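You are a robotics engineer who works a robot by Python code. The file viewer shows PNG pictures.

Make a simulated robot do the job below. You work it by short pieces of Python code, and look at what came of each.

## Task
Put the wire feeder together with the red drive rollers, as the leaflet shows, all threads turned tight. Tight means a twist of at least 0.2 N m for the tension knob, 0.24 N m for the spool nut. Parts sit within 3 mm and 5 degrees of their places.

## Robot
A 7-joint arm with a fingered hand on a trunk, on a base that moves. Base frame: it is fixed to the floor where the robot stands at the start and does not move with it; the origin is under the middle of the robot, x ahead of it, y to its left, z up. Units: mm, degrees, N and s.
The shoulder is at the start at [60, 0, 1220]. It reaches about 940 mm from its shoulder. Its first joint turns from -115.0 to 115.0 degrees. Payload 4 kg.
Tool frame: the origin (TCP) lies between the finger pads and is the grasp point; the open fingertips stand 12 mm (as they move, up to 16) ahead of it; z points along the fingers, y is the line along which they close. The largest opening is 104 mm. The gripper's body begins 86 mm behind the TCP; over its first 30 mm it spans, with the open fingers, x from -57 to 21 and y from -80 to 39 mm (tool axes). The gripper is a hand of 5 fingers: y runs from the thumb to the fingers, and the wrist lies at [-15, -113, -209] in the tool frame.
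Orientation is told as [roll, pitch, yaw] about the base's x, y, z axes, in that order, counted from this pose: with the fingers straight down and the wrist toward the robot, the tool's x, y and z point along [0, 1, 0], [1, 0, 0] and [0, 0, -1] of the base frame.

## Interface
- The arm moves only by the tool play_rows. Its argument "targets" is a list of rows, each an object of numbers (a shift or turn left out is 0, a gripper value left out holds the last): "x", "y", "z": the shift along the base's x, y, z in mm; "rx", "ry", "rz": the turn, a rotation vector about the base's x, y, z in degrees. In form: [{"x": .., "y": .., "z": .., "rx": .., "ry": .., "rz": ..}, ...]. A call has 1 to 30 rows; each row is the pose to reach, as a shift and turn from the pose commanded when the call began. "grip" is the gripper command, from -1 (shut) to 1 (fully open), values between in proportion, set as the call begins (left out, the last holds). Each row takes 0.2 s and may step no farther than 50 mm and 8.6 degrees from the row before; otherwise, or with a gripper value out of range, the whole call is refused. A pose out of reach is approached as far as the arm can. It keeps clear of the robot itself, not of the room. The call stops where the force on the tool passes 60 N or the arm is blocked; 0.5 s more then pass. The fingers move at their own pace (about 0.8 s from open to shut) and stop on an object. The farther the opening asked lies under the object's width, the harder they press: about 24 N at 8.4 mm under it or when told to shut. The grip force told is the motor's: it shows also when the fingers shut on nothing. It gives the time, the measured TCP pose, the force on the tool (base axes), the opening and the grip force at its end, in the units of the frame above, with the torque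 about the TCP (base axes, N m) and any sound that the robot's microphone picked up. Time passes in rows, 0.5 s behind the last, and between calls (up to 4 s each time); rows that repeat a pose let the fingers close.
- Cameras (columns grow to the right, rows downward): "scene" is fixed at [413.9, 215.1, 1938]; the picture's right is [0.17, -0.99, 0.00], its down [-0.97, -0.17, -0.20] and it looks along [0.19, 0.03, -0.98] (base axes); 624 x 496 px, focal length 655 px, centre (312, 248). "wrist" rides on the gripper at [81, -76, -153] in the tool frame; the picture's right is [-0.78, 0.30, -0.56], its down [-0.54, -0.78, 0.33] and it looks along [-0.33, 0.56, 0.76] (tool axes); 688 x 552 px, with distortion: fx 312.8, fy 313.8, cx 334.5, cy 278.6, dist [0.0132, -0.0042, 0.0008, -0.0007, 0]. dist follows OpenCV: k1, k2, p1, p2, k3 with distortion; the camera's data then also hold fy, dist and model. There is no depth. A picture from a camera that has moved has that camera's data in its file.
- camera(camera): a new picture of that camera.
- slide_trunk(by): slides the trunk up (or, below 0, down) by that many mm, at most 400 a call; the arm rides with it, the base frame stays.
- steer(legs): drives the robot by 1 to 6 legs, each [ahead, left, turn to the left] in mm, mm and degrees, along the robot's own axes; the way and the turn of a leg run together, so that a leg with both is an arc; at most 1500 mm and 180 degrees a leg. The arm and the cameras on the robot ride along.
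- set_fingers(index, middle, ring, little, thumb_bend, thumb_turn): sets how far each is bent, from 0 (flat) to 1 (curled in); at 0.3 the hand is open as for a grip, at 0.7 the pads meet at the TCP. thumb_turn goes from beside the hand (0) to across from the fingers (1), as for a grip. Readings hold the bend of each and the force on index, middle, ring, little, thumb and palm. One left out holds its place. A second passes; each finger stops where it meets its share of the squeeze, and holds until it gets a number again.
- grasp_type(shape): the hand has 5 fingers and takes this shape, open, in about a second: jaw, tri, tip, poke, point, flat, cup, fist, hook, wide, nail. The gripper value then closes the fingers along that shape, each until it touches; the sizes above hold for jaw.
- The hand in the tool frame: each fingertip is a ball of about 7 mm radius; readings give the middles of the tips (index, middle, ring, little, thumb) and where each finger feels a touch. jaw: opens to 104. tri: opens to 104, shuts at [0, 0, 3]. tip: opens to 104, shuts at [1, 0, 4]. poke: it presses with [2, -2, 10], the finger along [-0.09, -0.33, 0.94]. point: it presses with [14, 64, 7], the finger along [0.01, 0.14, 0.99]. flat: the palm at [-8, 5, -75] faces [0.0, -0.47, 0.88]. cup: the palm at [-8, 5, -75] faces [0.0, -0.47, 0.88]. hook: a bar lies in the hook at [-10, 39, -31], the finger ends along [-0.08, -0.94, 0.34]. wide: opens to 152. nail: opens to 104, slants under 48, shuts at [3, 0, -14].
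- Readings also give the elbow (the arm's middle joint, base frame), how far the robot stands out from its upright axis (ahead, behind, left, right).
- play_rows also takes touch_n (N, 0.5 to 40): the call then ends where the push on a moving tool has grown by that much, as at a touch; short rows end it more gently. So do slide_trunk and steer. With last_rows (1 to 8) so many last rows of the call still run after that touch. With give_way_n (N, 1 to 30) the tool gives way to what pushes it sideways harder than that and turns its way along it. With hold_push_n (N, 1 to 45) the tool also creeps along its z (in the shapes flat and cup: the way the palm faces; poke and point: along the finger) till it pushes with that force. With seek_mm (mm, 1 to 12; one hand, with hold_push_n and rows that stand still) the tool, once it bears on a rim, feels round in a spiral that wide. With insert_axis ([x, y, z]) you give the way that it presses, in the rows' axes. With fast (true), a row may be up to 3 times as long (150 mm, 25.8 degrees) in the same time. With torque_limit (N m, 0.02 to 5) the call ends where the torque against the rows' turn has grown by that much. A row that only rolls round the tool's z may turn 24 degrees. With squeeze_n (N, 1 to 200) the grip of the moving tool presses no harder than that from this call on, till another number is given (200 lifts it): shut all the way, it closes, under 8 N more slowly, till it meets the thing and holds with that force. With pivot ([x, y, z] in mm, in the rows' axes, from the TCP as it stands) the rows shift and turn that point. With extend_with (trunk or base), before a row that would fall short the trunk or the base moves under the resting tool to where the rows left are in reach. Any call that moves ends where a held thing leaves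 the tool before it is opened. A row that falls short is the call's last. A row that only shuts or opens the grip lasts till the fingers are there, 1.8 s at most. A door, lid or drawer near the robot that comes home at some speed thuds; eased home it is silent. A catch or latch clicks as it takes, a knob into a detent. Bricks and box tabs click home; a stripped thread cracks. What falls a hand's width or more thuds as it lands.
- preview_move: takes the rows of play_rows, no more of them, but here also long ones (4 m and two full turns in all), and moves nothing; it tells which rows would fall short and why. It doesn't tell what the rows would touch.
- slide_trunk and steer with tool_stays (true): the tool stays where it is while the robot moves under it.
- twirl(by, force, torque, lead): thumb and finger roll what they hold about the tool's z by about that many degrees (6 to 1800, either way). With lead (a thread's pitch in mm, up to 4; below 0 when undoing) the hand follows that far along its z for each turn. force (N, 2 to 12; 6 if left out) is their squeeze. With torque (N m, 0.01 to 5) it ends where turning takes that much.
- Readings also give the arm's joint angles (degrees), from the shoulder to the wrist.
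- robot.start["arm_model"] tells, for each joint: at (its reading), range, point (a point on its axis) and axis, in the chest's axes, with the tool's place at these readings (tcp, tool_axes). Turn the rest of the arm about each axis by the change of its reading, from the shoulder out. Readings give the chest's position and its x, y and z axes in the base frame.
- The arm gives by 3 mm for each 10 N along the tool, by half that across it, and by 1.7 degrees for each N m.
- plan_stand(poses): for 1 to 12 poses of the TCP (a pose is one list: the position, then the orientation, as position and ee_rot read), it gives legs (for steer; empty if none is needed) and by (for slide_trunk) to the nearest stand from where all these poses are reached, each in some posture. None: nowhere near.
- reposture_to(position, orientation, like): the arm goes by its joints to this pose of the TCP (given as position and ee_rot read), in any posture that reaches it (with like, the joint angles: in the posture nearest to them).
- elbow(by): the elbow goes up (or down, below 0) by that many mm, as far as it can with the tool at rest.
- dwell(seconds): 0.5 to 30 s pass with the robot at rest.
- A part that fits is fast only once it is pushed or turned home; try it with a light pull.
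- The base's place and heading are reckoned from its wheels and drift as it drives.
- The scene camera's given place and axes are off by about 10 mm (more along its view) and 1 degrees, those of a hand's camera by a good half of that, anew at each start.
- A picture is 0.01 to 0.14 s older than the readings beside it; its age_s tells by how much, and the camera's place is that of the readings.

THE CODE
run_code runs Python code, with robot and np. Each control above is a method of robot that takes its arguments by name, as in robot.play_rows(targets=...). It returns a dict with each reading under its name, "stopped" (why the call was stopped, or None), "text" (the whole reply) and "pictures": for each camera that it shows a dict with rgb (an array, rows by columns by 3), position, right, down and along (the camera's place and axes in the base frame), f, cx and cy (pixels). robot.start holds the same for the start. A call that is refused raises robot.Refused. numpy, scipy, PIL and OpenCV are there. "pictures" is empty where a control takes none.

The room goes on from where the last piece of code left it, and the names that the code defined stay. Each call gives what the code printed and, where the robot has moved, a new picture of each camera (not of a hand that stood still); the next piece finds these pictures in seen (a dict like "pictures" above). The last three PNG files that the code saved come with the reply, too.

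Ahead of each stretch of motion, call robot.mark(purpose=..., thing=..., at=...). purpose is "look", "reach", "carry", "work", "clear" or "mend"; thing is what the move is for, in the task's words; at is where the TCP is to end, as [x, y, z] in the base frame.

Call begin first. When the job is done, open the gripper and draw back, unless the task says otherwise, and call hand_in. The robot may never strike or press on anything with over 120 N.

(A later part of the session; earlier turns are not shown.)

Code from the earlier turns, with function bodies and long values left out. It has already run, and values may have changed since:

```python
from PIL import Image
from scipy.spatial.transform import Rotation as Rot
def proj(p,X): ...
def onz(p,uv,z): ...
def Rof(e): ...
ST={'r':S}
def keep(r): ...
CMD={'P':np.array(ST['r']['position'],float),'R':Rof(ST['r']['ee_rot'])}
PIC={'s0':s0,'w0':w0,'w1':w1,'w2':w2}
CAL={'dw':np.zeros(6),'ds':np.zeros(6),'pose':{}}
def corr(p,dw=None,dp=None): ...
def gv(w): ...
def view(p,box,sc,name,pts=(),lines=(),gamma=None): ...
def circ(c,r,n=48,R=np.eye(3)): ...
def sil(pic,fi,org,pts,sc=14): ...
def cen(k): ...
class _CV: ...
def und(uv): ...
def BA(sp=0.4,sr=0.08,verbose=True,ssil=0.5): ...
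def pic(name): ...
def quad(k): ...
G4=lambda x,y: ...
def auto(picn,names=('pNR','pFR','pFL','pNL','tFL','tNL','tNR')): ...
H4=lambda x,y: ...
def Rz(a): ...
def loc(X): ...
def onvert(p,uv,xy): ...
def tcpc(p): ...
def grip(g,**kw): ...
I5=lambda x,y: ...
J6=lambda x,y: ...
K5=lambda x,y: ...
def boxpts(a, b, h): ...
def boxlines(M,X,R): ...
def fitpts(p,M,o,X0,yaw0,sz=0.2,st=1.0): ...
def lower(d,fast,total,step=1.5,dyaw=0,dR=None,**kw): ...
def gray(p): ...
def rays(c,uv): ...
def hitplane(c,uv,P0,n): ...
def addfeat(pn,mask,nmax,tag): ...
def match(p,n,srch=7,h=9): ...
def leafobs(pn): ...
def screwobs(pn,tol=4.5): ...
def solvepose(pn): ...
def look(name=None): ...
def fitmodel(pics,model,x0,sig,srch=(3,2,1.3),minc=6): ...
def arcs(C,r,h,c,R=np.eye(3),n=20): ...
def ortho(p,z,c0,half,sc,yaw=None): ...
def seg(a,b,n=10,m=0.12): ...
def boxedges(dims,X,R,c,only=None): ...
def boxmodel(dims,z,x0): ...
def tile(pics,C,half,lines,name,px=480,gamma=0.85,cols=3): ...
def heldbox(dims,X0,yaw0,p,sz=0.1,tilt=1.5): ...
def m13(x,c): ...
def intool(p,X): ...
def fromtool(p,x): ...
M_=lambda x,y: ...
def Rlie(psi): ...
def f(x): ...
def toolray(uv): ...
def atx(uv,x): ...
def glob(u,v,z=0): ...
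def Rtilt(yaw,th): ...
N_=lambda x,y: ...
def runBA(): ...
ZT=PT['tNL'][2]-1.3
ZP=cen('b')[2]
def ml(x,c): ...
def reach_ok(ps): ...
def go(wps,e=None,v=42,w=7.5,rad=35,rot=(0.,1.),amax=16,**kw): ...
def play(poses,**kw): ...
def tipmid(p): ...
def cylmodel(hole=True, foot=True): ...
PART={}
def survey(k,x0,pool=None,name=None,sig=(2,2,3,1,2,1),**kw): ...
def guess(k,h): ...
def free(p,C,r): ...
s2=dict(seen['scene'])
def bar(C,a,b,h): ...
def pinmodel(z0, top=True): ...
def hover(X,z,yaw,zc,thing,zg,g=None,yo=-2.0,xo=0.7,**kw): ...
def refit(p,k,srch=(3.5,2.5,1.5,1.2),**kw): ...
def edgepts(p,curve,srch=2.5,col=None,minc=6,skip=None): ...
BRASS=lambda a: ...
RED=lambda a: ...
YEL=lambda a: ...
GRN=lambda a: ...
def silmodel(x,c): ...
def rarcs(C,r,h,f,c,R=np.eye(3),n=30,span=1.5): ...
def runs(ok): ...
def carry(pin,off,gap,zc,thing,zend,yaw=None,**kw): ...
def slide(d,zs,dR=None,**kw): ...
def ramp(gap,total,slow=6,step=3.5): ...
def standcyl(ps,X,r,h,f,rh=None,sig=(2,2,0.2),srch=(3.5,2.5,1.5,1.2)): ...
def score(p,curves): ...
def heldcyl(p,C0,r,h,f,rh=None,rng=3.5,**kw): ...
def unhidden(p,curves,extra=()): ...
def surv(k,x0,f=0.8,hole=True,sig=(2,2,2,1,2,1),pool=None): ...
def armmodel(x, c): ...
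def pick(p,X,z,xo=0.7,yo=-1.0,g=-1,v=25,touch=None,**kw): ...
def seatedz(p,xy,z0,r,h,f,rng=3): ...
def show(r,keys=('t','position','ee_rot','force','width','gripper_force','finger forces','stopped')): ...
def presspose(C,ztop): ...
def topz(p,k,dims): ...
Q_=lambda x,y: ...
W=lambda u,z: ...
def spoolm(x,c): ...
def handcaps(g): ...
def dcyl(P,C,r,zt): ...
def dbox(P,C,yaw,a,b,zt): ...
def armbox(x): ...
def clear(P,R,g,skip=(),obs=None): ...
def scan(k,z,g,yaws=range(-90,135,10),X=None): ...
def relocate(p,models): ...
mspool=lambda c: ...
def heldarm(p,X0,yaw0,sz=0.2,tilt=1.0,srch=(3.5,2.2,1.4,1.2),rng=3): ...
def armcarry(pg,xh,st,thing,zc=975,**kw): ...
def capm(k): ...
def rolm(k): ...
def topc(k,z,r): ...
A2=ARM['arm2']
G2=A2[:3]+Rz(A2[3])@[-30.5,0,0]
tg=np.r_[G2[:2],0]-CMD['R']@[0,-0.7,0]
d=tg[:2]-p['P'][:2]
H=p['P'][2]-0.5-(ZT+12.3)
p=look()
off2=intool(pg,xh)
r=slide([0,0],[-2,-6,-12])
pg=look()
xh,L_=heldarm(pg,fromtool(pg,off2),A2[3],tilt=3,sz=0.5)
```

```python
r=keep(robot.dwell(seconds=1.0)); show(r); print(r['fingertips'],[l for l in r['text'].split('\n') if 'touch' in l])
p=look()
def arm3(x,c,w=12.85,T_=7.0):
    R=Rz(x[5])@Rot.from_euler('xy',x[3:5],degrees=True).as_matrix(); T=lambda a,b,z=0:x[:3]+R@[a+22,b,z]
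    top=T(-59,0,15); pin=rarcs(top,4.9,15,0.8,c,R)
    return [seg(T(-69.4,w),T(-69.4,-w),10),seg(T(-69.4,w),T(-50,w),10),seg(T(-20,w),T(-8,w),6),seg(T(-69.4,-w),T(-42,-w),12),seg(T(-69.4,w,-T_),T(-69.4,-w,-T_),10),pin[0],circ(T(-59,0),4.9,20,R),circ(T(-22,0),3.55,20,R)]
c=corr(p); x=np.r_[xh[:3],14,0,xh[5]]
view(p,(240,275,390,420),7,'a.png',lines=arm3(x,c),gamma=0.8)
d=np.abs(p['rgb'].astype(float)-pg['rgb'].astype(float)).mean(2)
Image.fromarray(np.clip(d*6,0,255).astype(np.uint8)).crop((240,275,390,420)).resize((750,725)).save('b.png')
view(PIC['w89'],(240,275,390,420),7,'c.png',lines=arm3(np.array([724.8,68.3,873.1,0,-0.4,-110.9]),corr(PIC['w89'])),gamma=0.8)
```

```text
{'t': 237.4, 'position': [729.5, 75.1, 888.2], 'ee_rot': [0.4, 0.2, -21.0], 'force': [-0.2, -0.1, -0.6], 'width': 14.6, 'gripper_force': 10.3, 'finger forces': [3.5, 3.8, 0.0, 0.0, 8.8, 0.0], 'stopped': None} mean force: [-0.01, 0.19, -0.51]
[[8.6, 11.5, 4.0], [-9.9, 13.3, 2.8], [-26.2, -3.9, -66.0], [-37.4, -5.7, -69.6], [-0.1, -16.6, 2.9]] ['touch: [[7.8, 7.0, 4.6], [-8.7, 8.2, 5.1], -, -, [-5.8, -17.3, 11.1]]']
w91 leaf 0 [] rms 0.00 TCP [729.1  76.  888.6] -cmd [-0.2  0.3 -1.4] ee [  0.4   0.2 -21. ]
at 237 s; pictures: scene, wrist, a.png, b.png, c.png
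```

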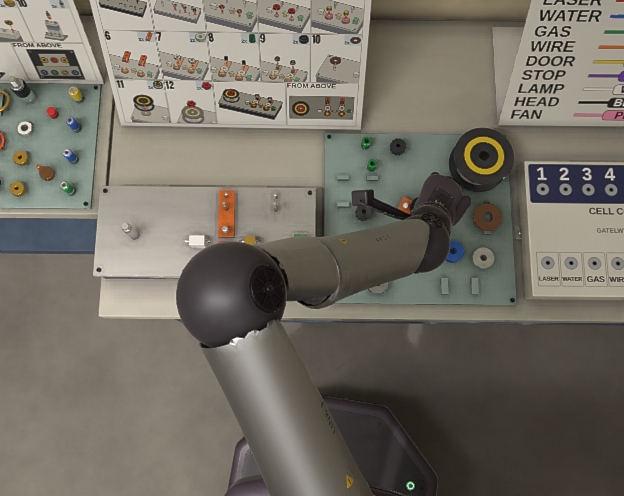

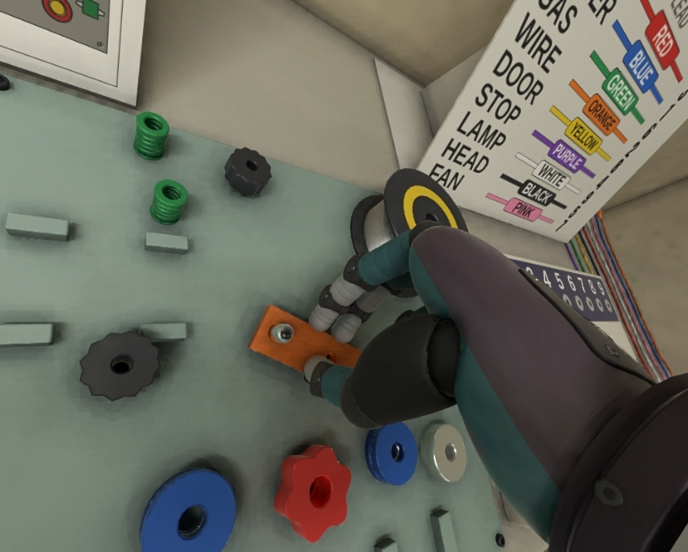

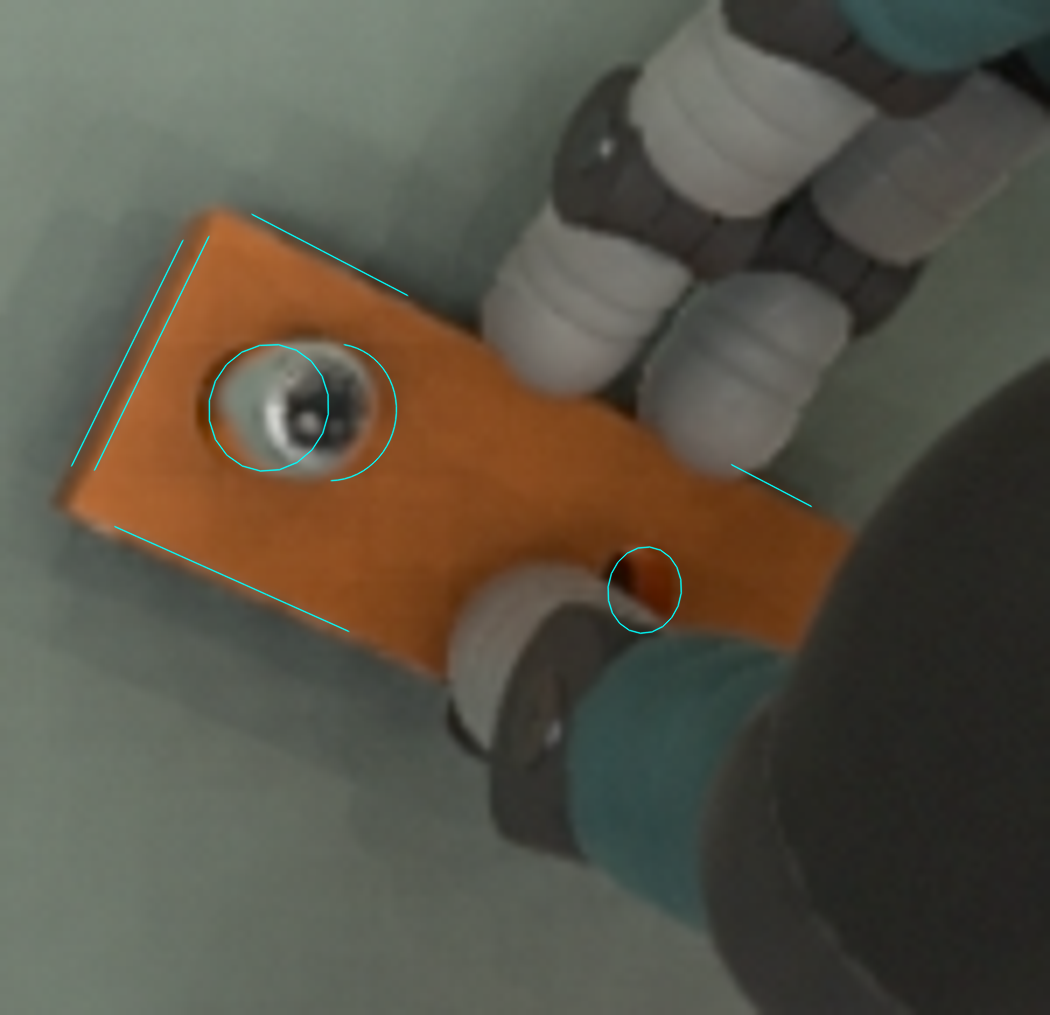

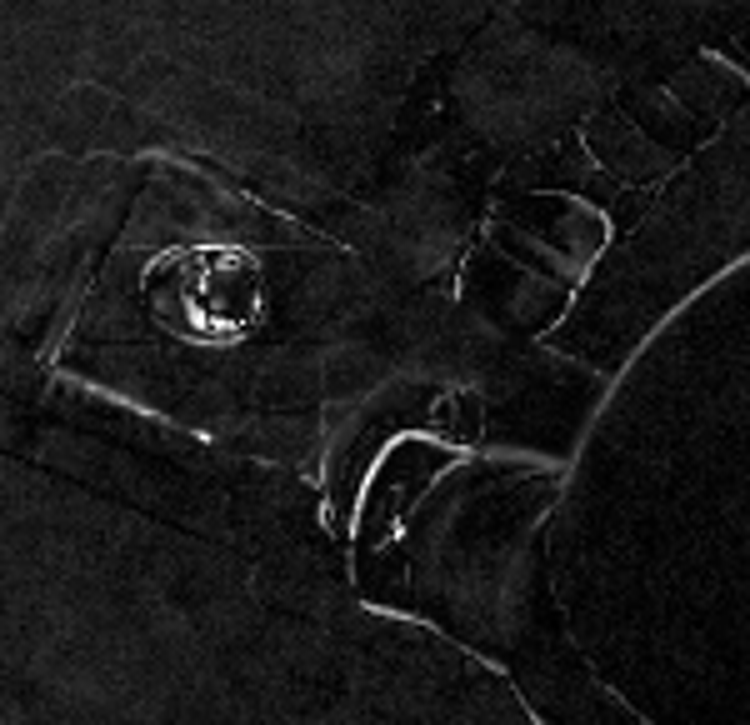

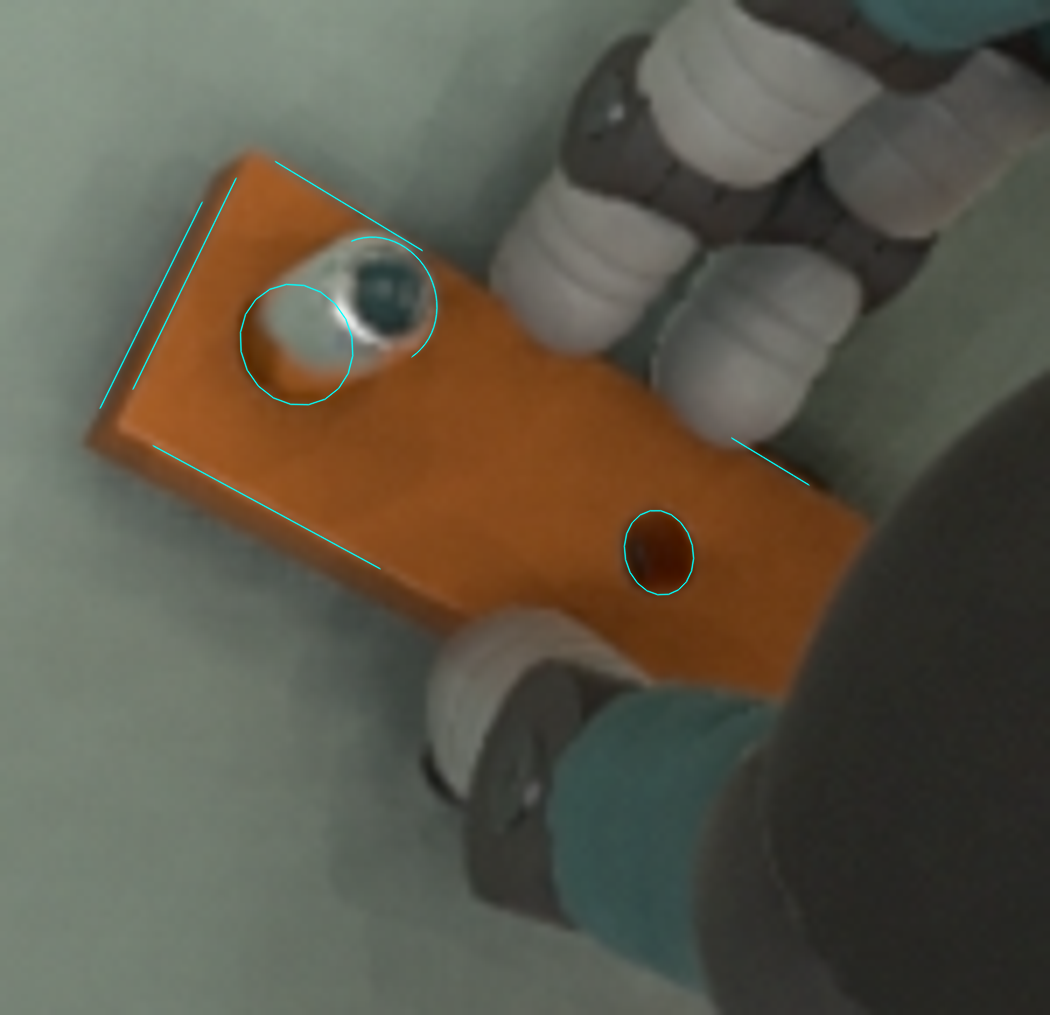

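```python
robot.mark(purpose='mend',thing='orange arm',at=[729,76,ZT+14])
r=slide([0,0],[2,3.5,5,6.2,7.4,8.6,9.6],touch_n=2); show(r); print(r['fingertips'],[l for l in r['text'].split('\n') if 'touch' in l])
r=grip(gv(40)); show(r)
p=look()
xh,L_=heldarm(p,np.array([723.5,69,873.1]),-109.5,tilt=0.3,sz=0.3); print(xh[2]-ZT)
view(p,(240,275,390,420),7,'a.png',lines=L_(corr(p)),gamma=0.8)
```

```text
{'t': 239.1, 'position': [729.7, 76.8, 883.1], 'ee_rot': [0.3, 0.2, -21.1], 'force': [0.4, 0.8, 0.4], 'width': 14.1, 'gripper_force': 10.0, 'finger forces': [3.9, 3.9, 0.0, 0.0, 9.8, 0.0], 'stopped': "stopped in row 6: the force on the tool changed by as much as was asked; the commanded pose now lies on the row's line, as far along as the tool got"}
[[8.6, 11.5, 4.0], [-8.3, 13.3, 3.1], [-26.2, -3.9, -66.0], [-37.4, -5.7, -69.6], [-0.1, -16.6, 2.9]] ['touch: [[7.3, 7.2, 4.6], [-8.7, 7.6, 4.9], -, -, [-4.9, -17.2, 10.2]]']
{'t': 240.8, 'position': [730.0, 76.5, 882.9], 'ee_rot': [0.3, 0.2, -21.0], 'force': [0.5, 0.7, 0.3], 'width': 41.4, 'gripper_force': 0.1, 'finger forces': [0.0, 0.0, 0.0, 0.0, 0.0, 0.0], 'stopped': None} mean force: [0.1, 0.05, 0.14]
w92 leaf 0 [] rms 0.00 TCP [729.6  76.1 882.4] -cmd [ 0.2  0.3 -0.7] ee [  0.3   0.2 -21. ]
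held arm [ 722.9   70.   872.7   -0.    -0.1 -107.7] (95, 0.1) in tool [-8.1 -4.   9.6]
6.375604122938739
at 241 s; pictures: scene, wrist, a.png
```

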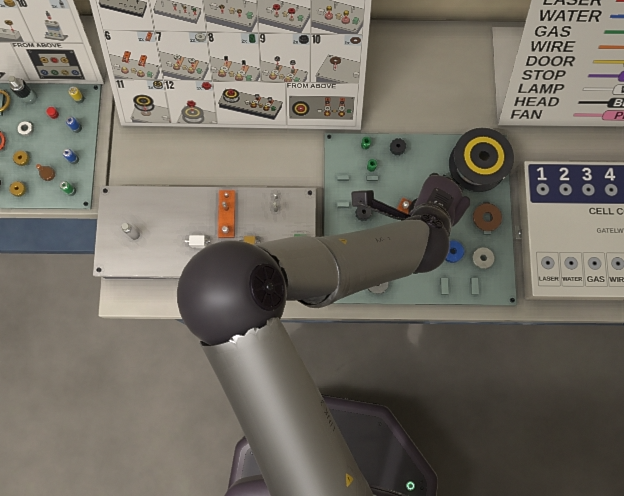

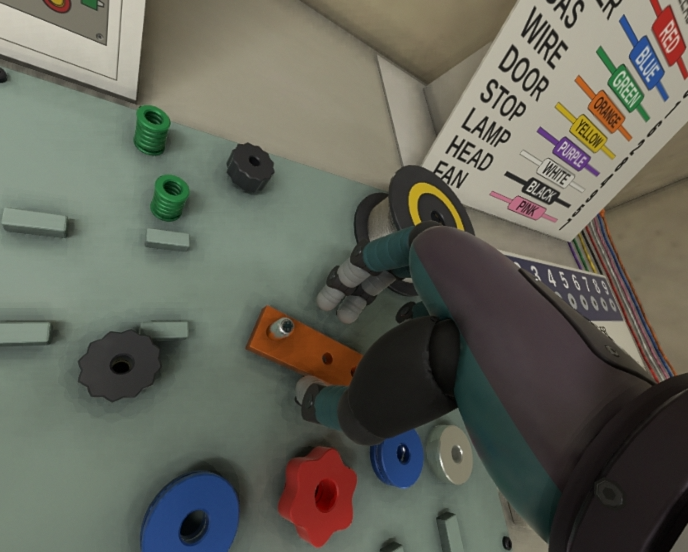

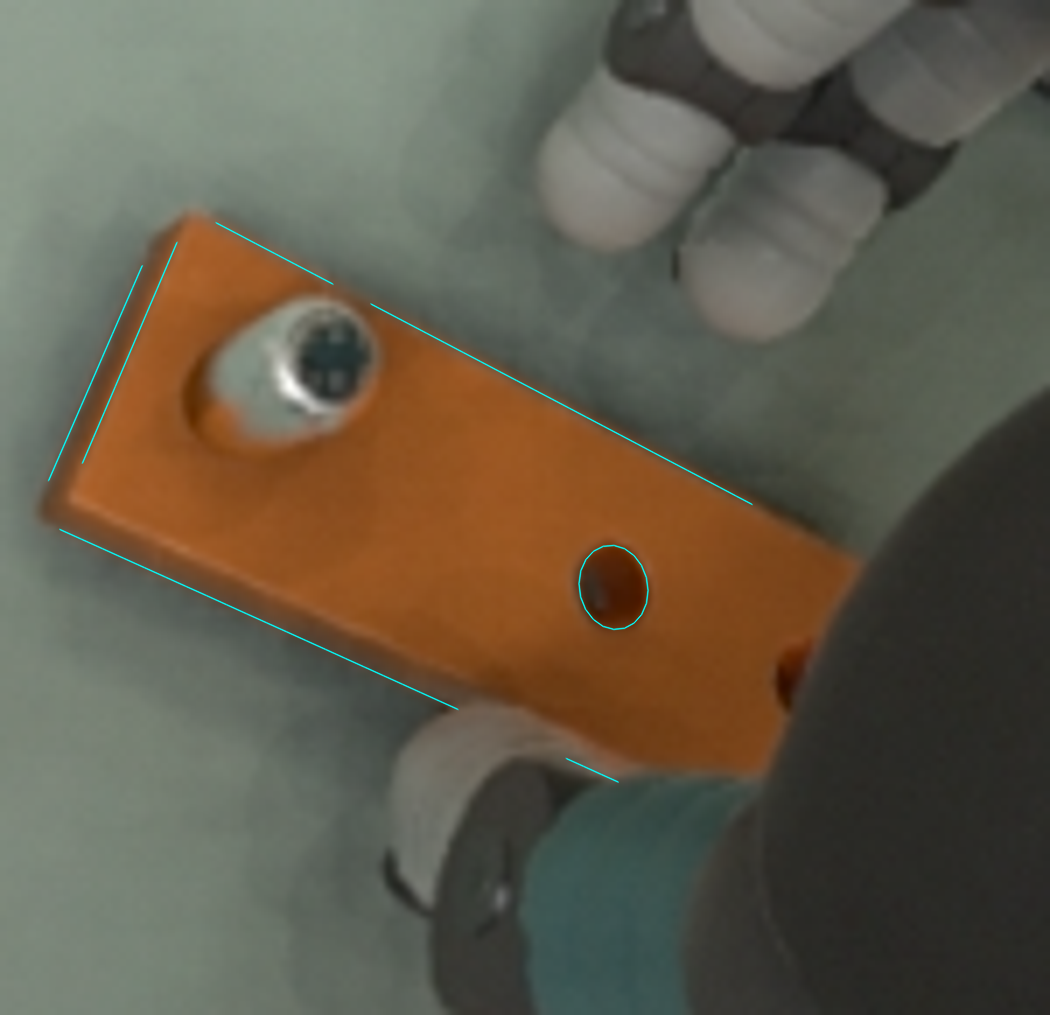

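```python
H2=xh.copy(); G2=H2[:3]+Rz(H2[5])@[-19,0,0]; Y2=H2[5]+90
R1=Rof([0,0,Y2]); t=np.r_[(G2-R1@[2,0,0])[:2],ZT+56]
robot.mark(purpose='mend',thing='orange arm',at=[float(t[0]),float(t[1]),ZT+5])
r=go([np.r_[CMD['P'][:2],ZT+38],t],[0,0,Y2],rad=12,rot=(0.4,1)); show(r)
r=keep(robot.grasp_type(shape='nail')); print(r['fingertips'])
r=play([(t,R1),(t,R1),(t-[0,0,4],R1),(t-[0,0,14],R1),(t-[0,0,24],R1),(t-[0,0,30],R1)],grip=gv(37)); show(r); print(r['fingertips'])
p=look()
xh,L_=heldarm(p,H2[:3],H2[5],tilt=0.3,sz=0.3)
view(p,(230,250,400,420),6,'a.png',lines=L_(corr(p)),gamma=0.8,pts=[fromtool(p,t_) for t_ in p['tips']])
```

```text
{'t': 242.1, 'position': [728.6, 86.5, 923.2], 'ee_rot': [0.2, 0.1, -18.1], 'force': [0.3, 0.0, -0.6], 'width': 41.4, 'gripper_force': 0.0, 'finger forces': [0.0, 0.0, 0.0, 0.0, 0.0, 0.0], 'stopped': None}
[[-0.8, 59.2, 1.7], [-9.0, -3.7, -42.8], [-25.0, -7.6, -54.9], [-35.7, -8.0, -62.4], [-0.6, -58.5, 2.5]]
{'t': 246.0, 'position': [728.2, 86.3, 893.9], 'ee_rot': [0.2, 0.2, -18.1], 'force': [-0.1, 0.4, -0.5], 'width': 37.4, 'gripper_force': 0.1, 'finger forces': [0.1, 0.0, 0.1, 0.0, 0.0, 0.1], 'stopped': None}
[[2.2, 25.1, -14.2], [-8.7, -3.5, -46.3], [-25.0, -7.6, -54.9], [-37.7, -8.1, -60.2], [0.6, -25.9, -15.2]]
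w93 leaf 0 [] rms 0.00 TCP [728.   83.5 894.8] -cmd [-0.1 -2.7  2.4] ee [  0.2   0.1 -18.1]
held arm [ 724.4   68.6  872.9    0.     0.  -107.6] (73, 0.12) in tool [-15.4   1.4  21.8]
at 246 s; pictures: scene, wrist, a.png
```

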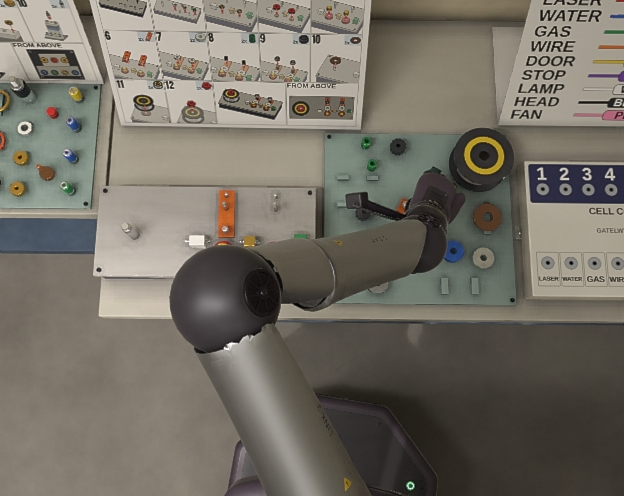

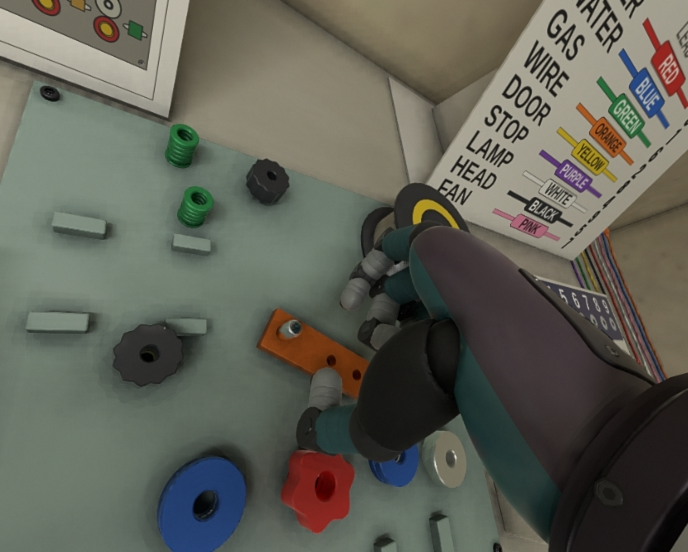

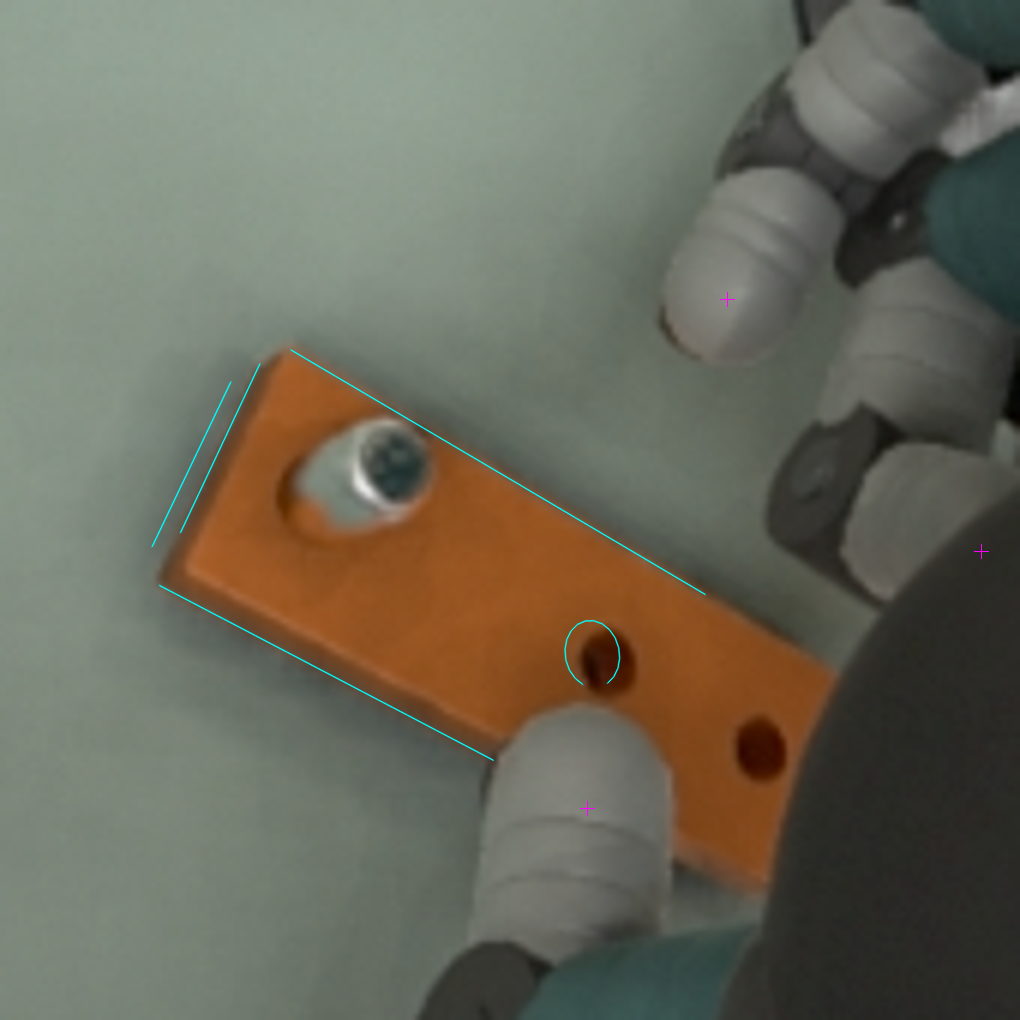

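```python
p=look()
def unhidden(p,curves,extra=()):
    c=corr(p); tp=p['tips'][4]
    if tp[2]<-8: B_=[(fromtool(p,tp),8.8),(fromtool(p,tp+[0,-10,-3]),9.5),(fromtool(p,tp+[0,-20,-7]),11),(fromtool(p,[0,-40,-46]),16),(fromtool(p,[0,-32,-62]),17)]
    else: B_=[(fromtool(p,tp),8.8),(fromtool(p,tp+[0,-6,-10]),10),(fromtool(p,tp+[0,-11,-20]),11),(fromtool(p,[0,-38,-46]),14),(fromtool(p,[0,-32,-62]),16)]
    B_+=list(extra); out=[]
    for cv in curves:
        d=cv-c['position']; L_=np.linalg.norm(d,axis=1); d=d/L_[:,None]; ok=np.ones(len(cv),bool)
        for b,rr in B_:
            v=b-c['position']; ok&=~((np.linalg.norm(np.cross(d,v),axis=1)<rr)&(d@v<L_+3))
        out.append(ok)
    return out
xh,L_=heldarm(p,np.r_[onz(corr(p),[331.3,360.5],872.8)].reshape(-1)[:3],H2[5],tilt=0.3,sz=1.5); print(xh[:3]-H2[:3])
view(p,(230,250,400,420),6,'a.png',lines=L_(corr(p)),gamma=0.8,pts=[fromtool(p,t_) for t_ in p['tips']])
```

```text
w94 leaf 0 [] rms 0.00 TCP [728.   83.5 894.8] -cmd [-0.1 -2.7  2.4] ee [  0.2   0.1 -18.1]
held arm [ 723.4   67.3  874.3    0.    -0.1 -107.7] (90, 0.1) in tool [-17.    0.7  20.4]
[ 0.4 -2.7  1.5]
at 246 s; pictures: a.png
```

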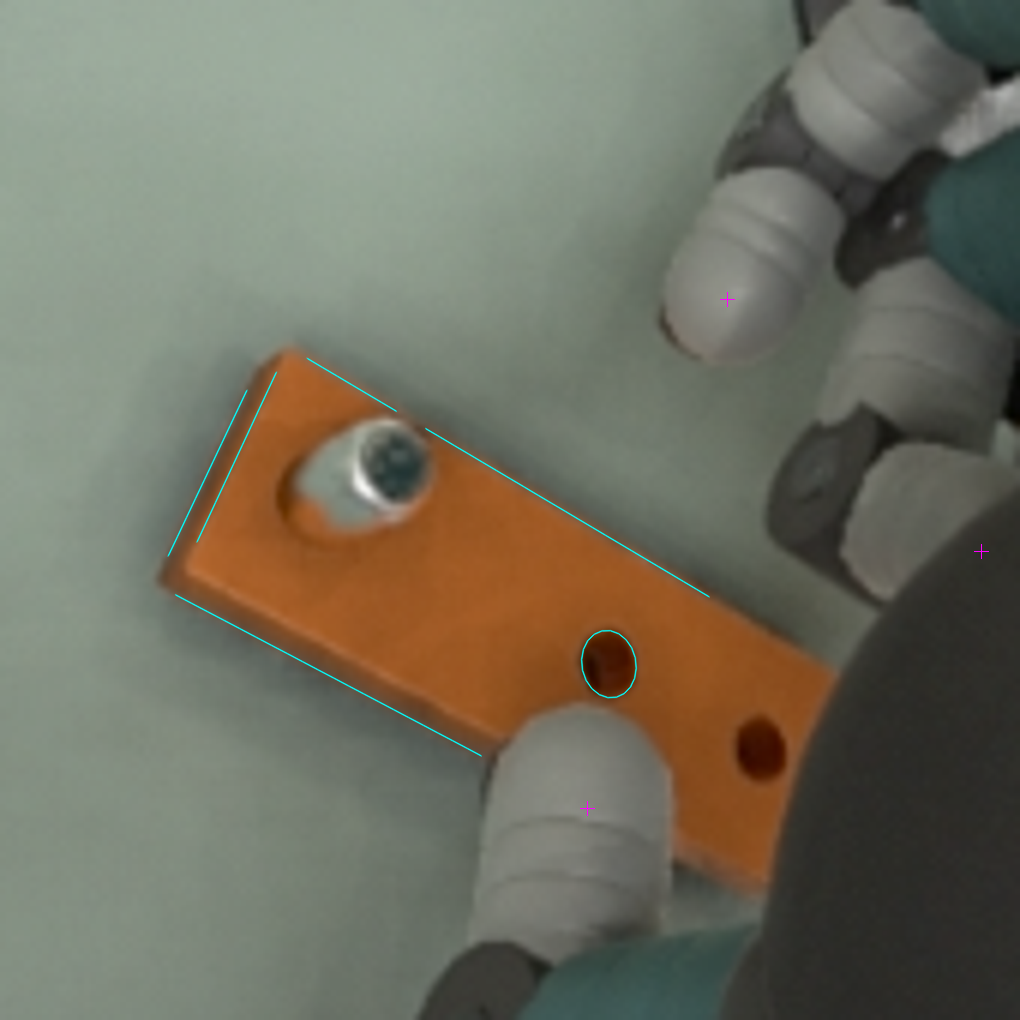

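```python
relocate(p,[lambda c:armmodel(np.r_[H2[:3]+Rz(H2[5])@[22,0,0],H2[5],25.7,9.1,69.4,22,3.5],c)[i:i+1] for i in(2,4,5)]) if False else None
CAL['pose']['w94']=CAL['pose'].get('w94',np.zeros(6))+np.r_[H2[:3]-xh[:3],0,0,0]; p['P'],p['R']=tcpc(p); print(p['P'])
view(p,(270,350,420,540),6,'a.png',gamma=0.6,pts=[fromtool(p,t_) for t_ in p['tips']])
ims=[view(PIC[n],b,6,None,gamma=0.8) for n,b in(('w87',(245,430,345,540)),('w88',(272,440,372,550)))]
Image.fromarray(np.hstack(ims)).save('b.png'); print(PART['star'])
```

```text
[727.5  86.3 893.2]
[656.   78.5 886.4  20.   20.    6. ]
at 246 s; pictures: a.png, b.png
```

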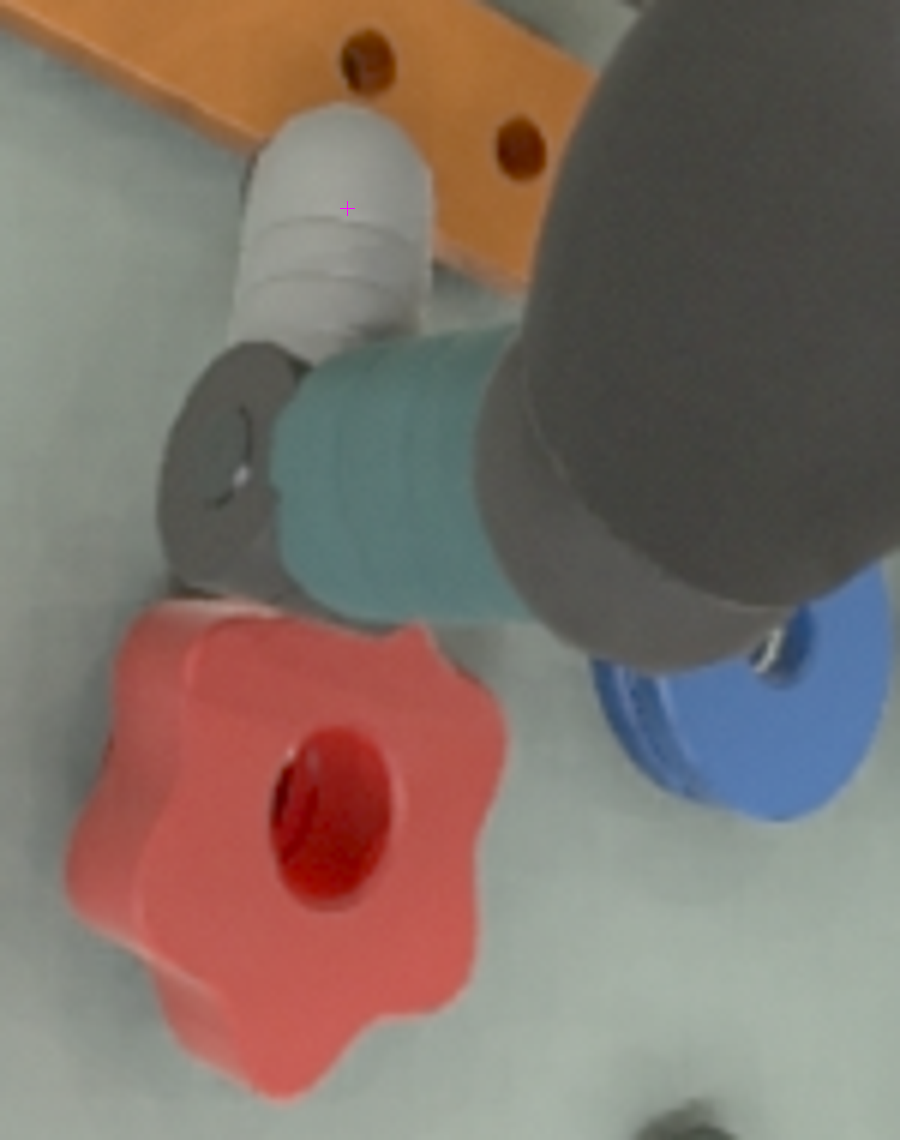

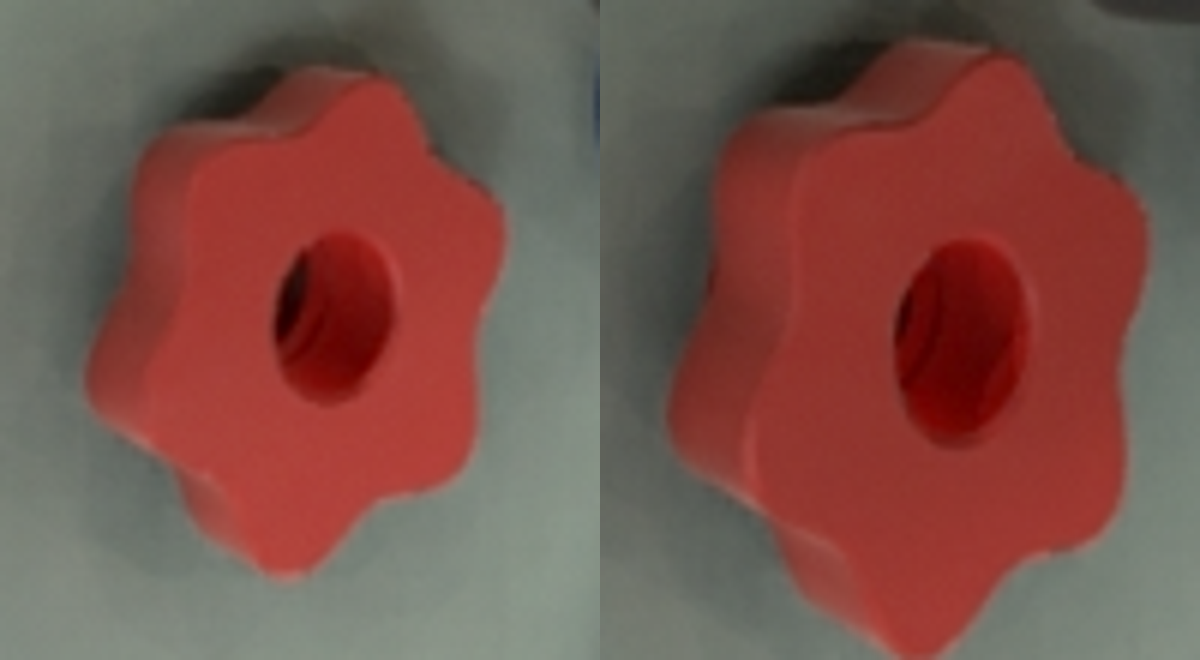

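```python
def ray(c,uv):
    X=np.array(onz(c,uv,ZT)).reshape(-1)[:3]; d=X-c['position']; return c['position'],d/np.linalg.norm(d)
def ontoolx(p,uv,x):
    o,d=ray(corr(p),uv); a=intool(p,o); b=intool(p,o+d)-a; return a+b*(x-a[0])/b[0]
for x in (8,9.5,11): print('hub',ontoolx(p,[270+228/6-.5,350+460/6-.5],x))
for x in(0,):print('back of thumb',ontoolx(p,[270+350/6,350+620/6],0),ontoolx(p,[270+680/6,350+668/6],0))
def starm(x,c):
    # x,y,ztop,phase,rmean,amp,rhole,hside
    t=np.linspace(0,2*np.pi,121); r=x[4]+x[5]*np.cos(6*(t-np.radians(x[3])))
    return [np.c_[x[0]+r*np.cos(t),x[1]+r*np.sin(t),x[2]+0*t],circ(x[:3],x[6],32)]
ps=[PIC[n] for n in('w87','w88','w94')]
hs=[[245+336/6-.5,430+318/6-.5],[272+(963-600)/6-.5,440+345/6-.5],[270+335/6-.5,350+818/6-.5]]
for z in(880,883,886,889): print(z,[np.round(onz(corr(q),h,z),1) for q,h in zip(ps,hs)])
s=PIC['s2'] if 's2' in PIC else s2
print([ (n,np.round(proj(corr(q),[656,78.5,886]))) for n,q in PIC.items() if 'dist' in q and n[1:].isdigit() and 30<proj(corr(q),[656,78.5,886])[0,0]<330 and 30<proj(corr(q),[656,78.5,886])[0,1]<520][:40])
```

```text
Traceback (most recent call last):
  File "code109", line 2, in ray
    X=np.array(onz(c,uv,ZT)).reshape(-1)[:3]; d=X-c['position']; return c['position'],d/np.linalg.norm(d)
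               ~~~^^^^^^^^^
  File "code2", line 21, in onz
    o,d=ray(p,uv); return o+d*(z-o[2])/d[2]
        ~~~^^^^^^
  File "code109", line 2, in ray
    X=np.array(onz(c,uv,ZT)).reshape(-1)[:3]; d=X-c['position']; return c['position'],d/np.linalg.norm(d)
               ~~~^^^^^^^^^
  File "code2", line 21, in onz
    o,d=ray(p,uv); return o+d*(z-o[2])/d[2]
        ~~~^^^^^^
RecursionError: maximum recursion depth exceeded
at 246 s; pictures: none, as the robot has not moved
```

```python
import linecache,ast
src=''.join(linecache.getlines('code2'))
for n in ast.parse(src).body:
    if isinstance(n,ast.FunctionDef) and n.name=='ray': s_=ast.get_source_segment(src,n); print(s_); exec(s_)
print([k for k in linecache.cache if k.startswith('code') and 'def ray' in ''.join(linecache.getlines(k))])
def ontoolx(p,uv,x):
    o,d=ray(corr(p),uv); a=intool(p,o); b=intool(p,o+d)-a; return a+b*(x-a[0])/b[0]
for x in (8,9.5,11): print('hub',ontoolx(p,[270+228/6-.5,350+460/6-.5],x))
print('back of thumb',ontoolx(p,[270+350/6,350+620/6],0),ontoolx(p,[270+680/6,350+668/6],0))
def starm(x,c):
    # x,y,ztop,phase,rmean,amp,rhole
    t=np.linspace(0,2*np.pi,121); r=x[4]+x[5]*np.cos(6*(t-np.radians(x[3])))
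    return [np.c_[x[0]+r*np.cos(t),x[1]+r*np.sin(t),x[2]+0*t],circ(x[:3],x[6],32)]
ps=[PIC[n] for n in('w87','w88','w94')]
hs=[[245+336/6-.5,430+318/6-.5],[272+(963-600)/6-.5,440+345/6-.5],[270+335/6-.5,350+818/6-.5]]
for z in(880,883,886,889): print(z,[np.round(onz(corr(q),h,z),1) for q,h in zip(ps,hs)])
print([ (n,np.round(proj(corr(q),[656,78.5,886]))[0]) for n,q in PIC.items() if 'dist' in q and 30<proj(corr(q),[656,78.5,886])[0,0]<330 and 30<proj(corr(q),[656,78.5,886])[0,1]<520][:40])
```

```text
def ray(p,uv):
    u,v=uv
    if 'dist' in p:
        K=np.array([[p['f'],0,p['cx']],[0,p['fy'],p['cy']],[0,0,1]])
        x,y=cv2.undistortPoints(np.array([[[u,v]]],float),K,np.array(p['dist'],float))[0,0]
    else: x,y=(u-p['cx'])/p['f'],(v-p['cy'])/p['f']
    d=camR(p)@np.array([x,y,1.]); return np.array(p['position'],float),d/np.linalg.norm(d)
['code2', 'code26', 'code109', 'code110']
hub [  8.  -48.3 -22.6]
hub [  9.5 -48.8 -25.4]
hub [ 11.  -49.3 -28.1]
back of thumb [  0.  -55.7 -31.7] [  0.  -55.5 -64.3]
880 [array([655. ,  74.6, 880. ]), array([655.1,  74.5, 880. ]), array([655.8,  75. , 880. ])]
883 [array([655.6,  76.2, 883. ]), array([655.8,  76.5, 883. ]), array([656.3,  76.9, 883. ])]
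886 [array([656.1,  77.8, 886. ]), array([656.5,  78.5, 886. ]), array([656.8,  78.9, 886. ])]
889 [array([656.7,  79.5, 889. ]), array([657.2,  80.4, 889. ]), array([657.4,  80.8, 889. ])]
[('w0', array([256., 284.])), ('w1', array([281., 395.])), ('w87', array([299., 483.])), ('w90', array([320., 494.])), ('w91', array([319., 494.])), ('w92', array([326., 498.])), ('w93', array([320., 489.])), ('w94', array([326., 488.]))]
at 246 s; pictures: none, as the robot has not moved
```

```python
src=''.join(linecache.getlines('code26')); print([l for l in src.split('\n') if 'def ray' in l])
print(ST['r']['text'])
for n,q in PIC.items():
    if 'tips' in q and q['tips'][1][2]<-30 and int(n[1:])%3==0: print(n,np.round(q['tips'][:,1:].ravel()))
```

```text
['def rays(c,uv): ']
t: 246.0
position: [728.2, 86.3, 893.9]
ee_rot: [0.2, 0.2, -18.1]
force: [-0.1, 0.4, -0.5]
ft_torque: [0.0, -0.03, -0.01]
width: 37.4
gripper_force: 0.1
shape: nail
bend: [0.66, 0.93, 0.95, 0.96, 0.45, 1.0]
finger forces: [0.1, 0.0, 0.1, 0.0, 0.0, 0.1]
fingertips: [[2.2, 25.1, -14.2], [-8.7, -3.5, -46.3], [-25.0, -7.6, -54.9], [-37.7, -8.1, -60.2], [0.6, -25.9, -15.2]]
joint angles: [-34.2, 67.2, -46.0, 105.2, -47.5, -24.4, 92.5]
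elbow: [469.6, 303.1, 1354.5]
joints allow a turn about the tool's z of: [170.0, -350.0]
trunk travel left (down, up): [-800.0, 190.0]
robot x, y, heading: [146.4, 120.0, 0.2]
stands out: [649.0, 276.0, 276.0, 276.0]
chest position: [146.7, 121.8, 1220.1]
chest axes: [[1.0, 0.0007, -0.0017], [-0.0007, 1.0, -0.0011], [0.0017, 0.0011, 1.0]]
w3 [ 26.   4.  -4. -47.  -7. -55.  -8. -62. -27.   3.]
w6 [ 13.   4.  -3. -59.  -3. -66.  -6. -71. -12.   3.]
w9 [ 13.   4.  -3. -59.  -3. -66.  -6. -71. -12.   3.]
w12 [ 27.   4.  -4. -48.  -7. -56.  -8. -61. -28.   3.]
w15 [  6.   4.  -4. -47.  -7. -56.  -8. -62.  -6.   3.]
w18 [ 21.   4.  -4. -47.  -7. -55.  -8. -62. -21.   3.]
w21 [ 29.   5.  -2. -48.  -5. -58.  -6. -62. -30.   2.]
w24 [ 11.   5.  -3. -53.  -7. -61.  -8. -67. -15.   3.]
w27 [ 11.   5.  -2. -59.  -4. -66.  -7. -71. -15.   3.]
w30 [ 13.   4.  -4. -54.  -7. -62.  -7. -67. -18.   3.]
w33 [ 13.   4.  -2. -59.  -5. -65.  -7. -70. -19.   2.]
w36 [ 27.   4.  -4. -47.  -7. -56.  -8. -62. -30.   3.]
w39 [ 12.   4.  -2. -59.  -4. -66.  -5. -71. -19.   3.]
w42 [ 15.   4.  -5. -54.  -7. -62.  -7. -67. -17.   3.]
w45 [ 16.   4.  -4. -56.  -6. -62.  -7. -68. -16.   3.]
w48 [ 21.   4.  -4. -55.  -7. -61.  -7. -67. -24.   3.]
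w51 [ 33.   4.  -3. -46.  -8. -56.  -8. -62. -33.   3.]
w54 [ 21.   4.  -3. -58.  -4. -65.  -6. -70. -24.   3.]
w57 [ 23.   4.  -4. -47.  -8. -55.  -8. -61. -24.   3.]
w60 [ 15.   4.  -3. -57.  -5. -65.  -6. -69. -16.   1.]
w63 [ 12.   4.  -3. -59.  -5. -65.  -6. -70. -15.   2.]
w66 [  3.   4.  -3. -53.  -5. -61.  -7. -67.  -6.   3.]
w69 [-13.  -3.  -0. -58.  -4. -64.  -6. -70.   8.  -4.]
w72 [ -4.   2.  -4. -47.  -7. -55. -10. -62.  -4. -41.]
w75 [ 14.   4.  -4. -51.  -8. -59.  -8. -66. -17.   3.]
w78 [  6.   4.  -4. -46.  -7. -49. -10. -56.   0. -39.]
w93 [ 25. -14.  -4. -46.  -8. -55.  -8. -60. -26. -15.]
at 246 s; pictures: none, as the robot has not moved
```

```python
def starvis(x,c):
    o,h=starm(x,c); d=x[:2]-c['position'][:2]; a0=np.arctan2(d[1],d[0]); t=a0+np.linspace(-1.45,1.45,60); r=x[4]+x[5]*np.cos(6*(t-np.radians(x[3])))
    return [np.c_[x[0]+r*np.cos(t),x[1]+r*np.sin(t),x[2]+0*t],h]
ps=[PIC[n] for n in('w0','w1','w87','w88','w92')]
q=PIC['w87']; best=max([np.array([656.2,78,886.3,ph,18,1.8,7]) for ph in range(0,60,3)],key=lambda x:score(q,starvis(x,corr(q))))
STAR,qq=fitmodel(ps,starvis,best,[2,2,3,5,1,.5,1],srch=(3,2,1.4,1.2)); print(STAR,qq,STAR[2]-ZT)
ims=[]
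for q in ps[1:4]:
    u=proj(corr(q),STAR[:3])[0]; ims.append(view(q,(u[0]-50,u[1]-52,u[0]+40,u[1]+52),5,None,gamma=0.8,lines=starm(STAR,corr(q))))
Image.fromarray(np.hstack([i[:515,:445] for i in ims])).save('b.png')
o=np.array([intool(p,X) for X in starm(STAR,None)[0]])
for dx,dy in((0,0),(2.5,3),(3.5,3)):
    print(dx,dy,min(np.hypot(max(0,abs(a[0]-dx)-10.5),max(0,-58.8+dy-a[1])) for a in o))
```

```text
[656.4  77.3 884.1  47.7  17.9   1.7   6.5] (401, 0.18) 17.688255755913133
0 0 1.8980831096855828
2.5 3 4.889804640197802
3.5 3 5.841193682112171
at 246 s; pictures: b.png
```

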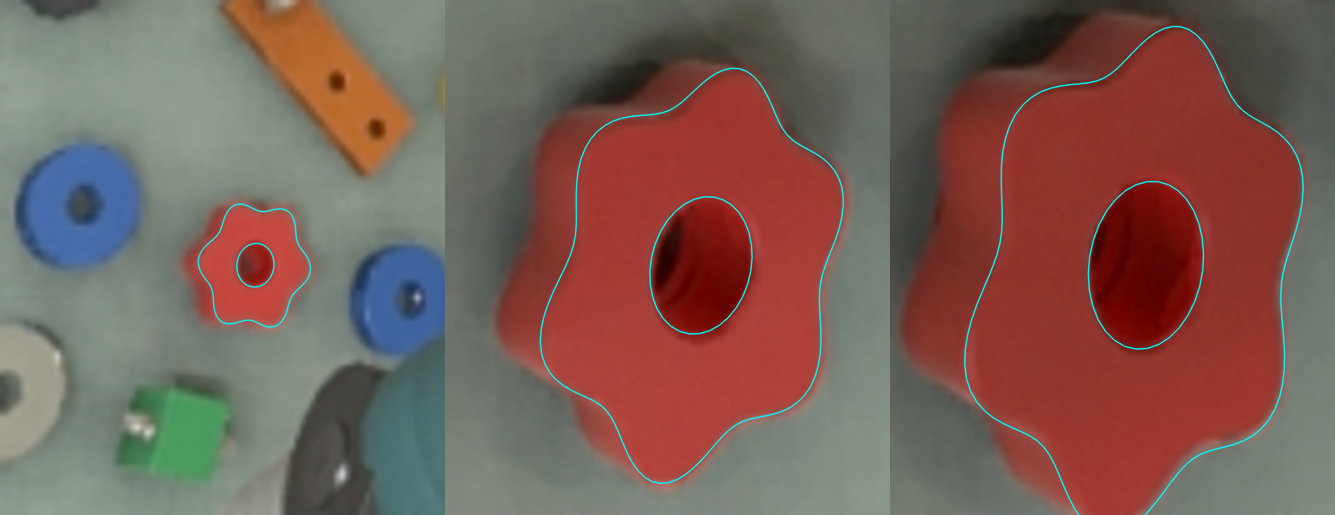

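```python
d=(CMD['R']@[2.0,1.3,0])[:2]; H=p['P'][2]-(ZT-7)
robot.mark(purpose='mend',thing='orange arm',at=[729.4,87.8,ZT-7])
r=slide(d,[5,12,19,25,H-5,H-3,H-1.8,H-0.8,H,H+0.8,H+1.6,H+2.4,H+3.2],dR=Rz(0.4),touch_n=2.5,grip=gv(35)); show(r); print(r['fingertips'],[l for l in r['text'].split('\n') if 'touch' in l])
p=look()
xh,L_=heldarm(p,H2[:3],H2[5],tilt=0.3,sz=1.0); print(xh[:3]-H2[:3])
view(p,(230,250,400,480),5,'a.png',lines=L_(corr(p)),gamma=0.8,pts=[fromtool(p,t_) for t_ in p['tips']])
```

```text
{'t': 249.1, 'position': [730.7, 88.3, 860.0], 'ee_rot': [0.2, 0.1, -17.6], 'force': [0.2, 0.9, 2.0], 'width': 34.5, 'gripper_force': 0.0, 'finger forces': [1.3, 0.1, 0.0, 0.0, 0.0, 0.0], 'stopped': "stopped in row 12: the force on the tool changed by as much as was asked; the commanded pose now lies on the row's line, as far along as the tool got"}
[[1.2, 23.4, -13.9], [-8.7, -3.5, -46.3], [-25.0, -7.6, -54.9], [-36.2, -8.1, -63.1], [1.2, -24.2, -15.4]] ['touch: [[6.2, 21.4, -7.0], -, -, -, -]']
w95 leaf 0 [] rms 0.00 TCP [729.3  87.1 858.3] -cmd [-0.7 -0.7 -1.7] ee [  0.1   0.2 -17.7]
held arm [ 722.4   69.4  872.2   -0.    -0.4 -107.8] (50, 0.12) in tool [-18.9  -1.2 -14. ]
[-0.5 -0.7 -0.5]
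at 249 s; pictures: scene, wrist, a.png
```

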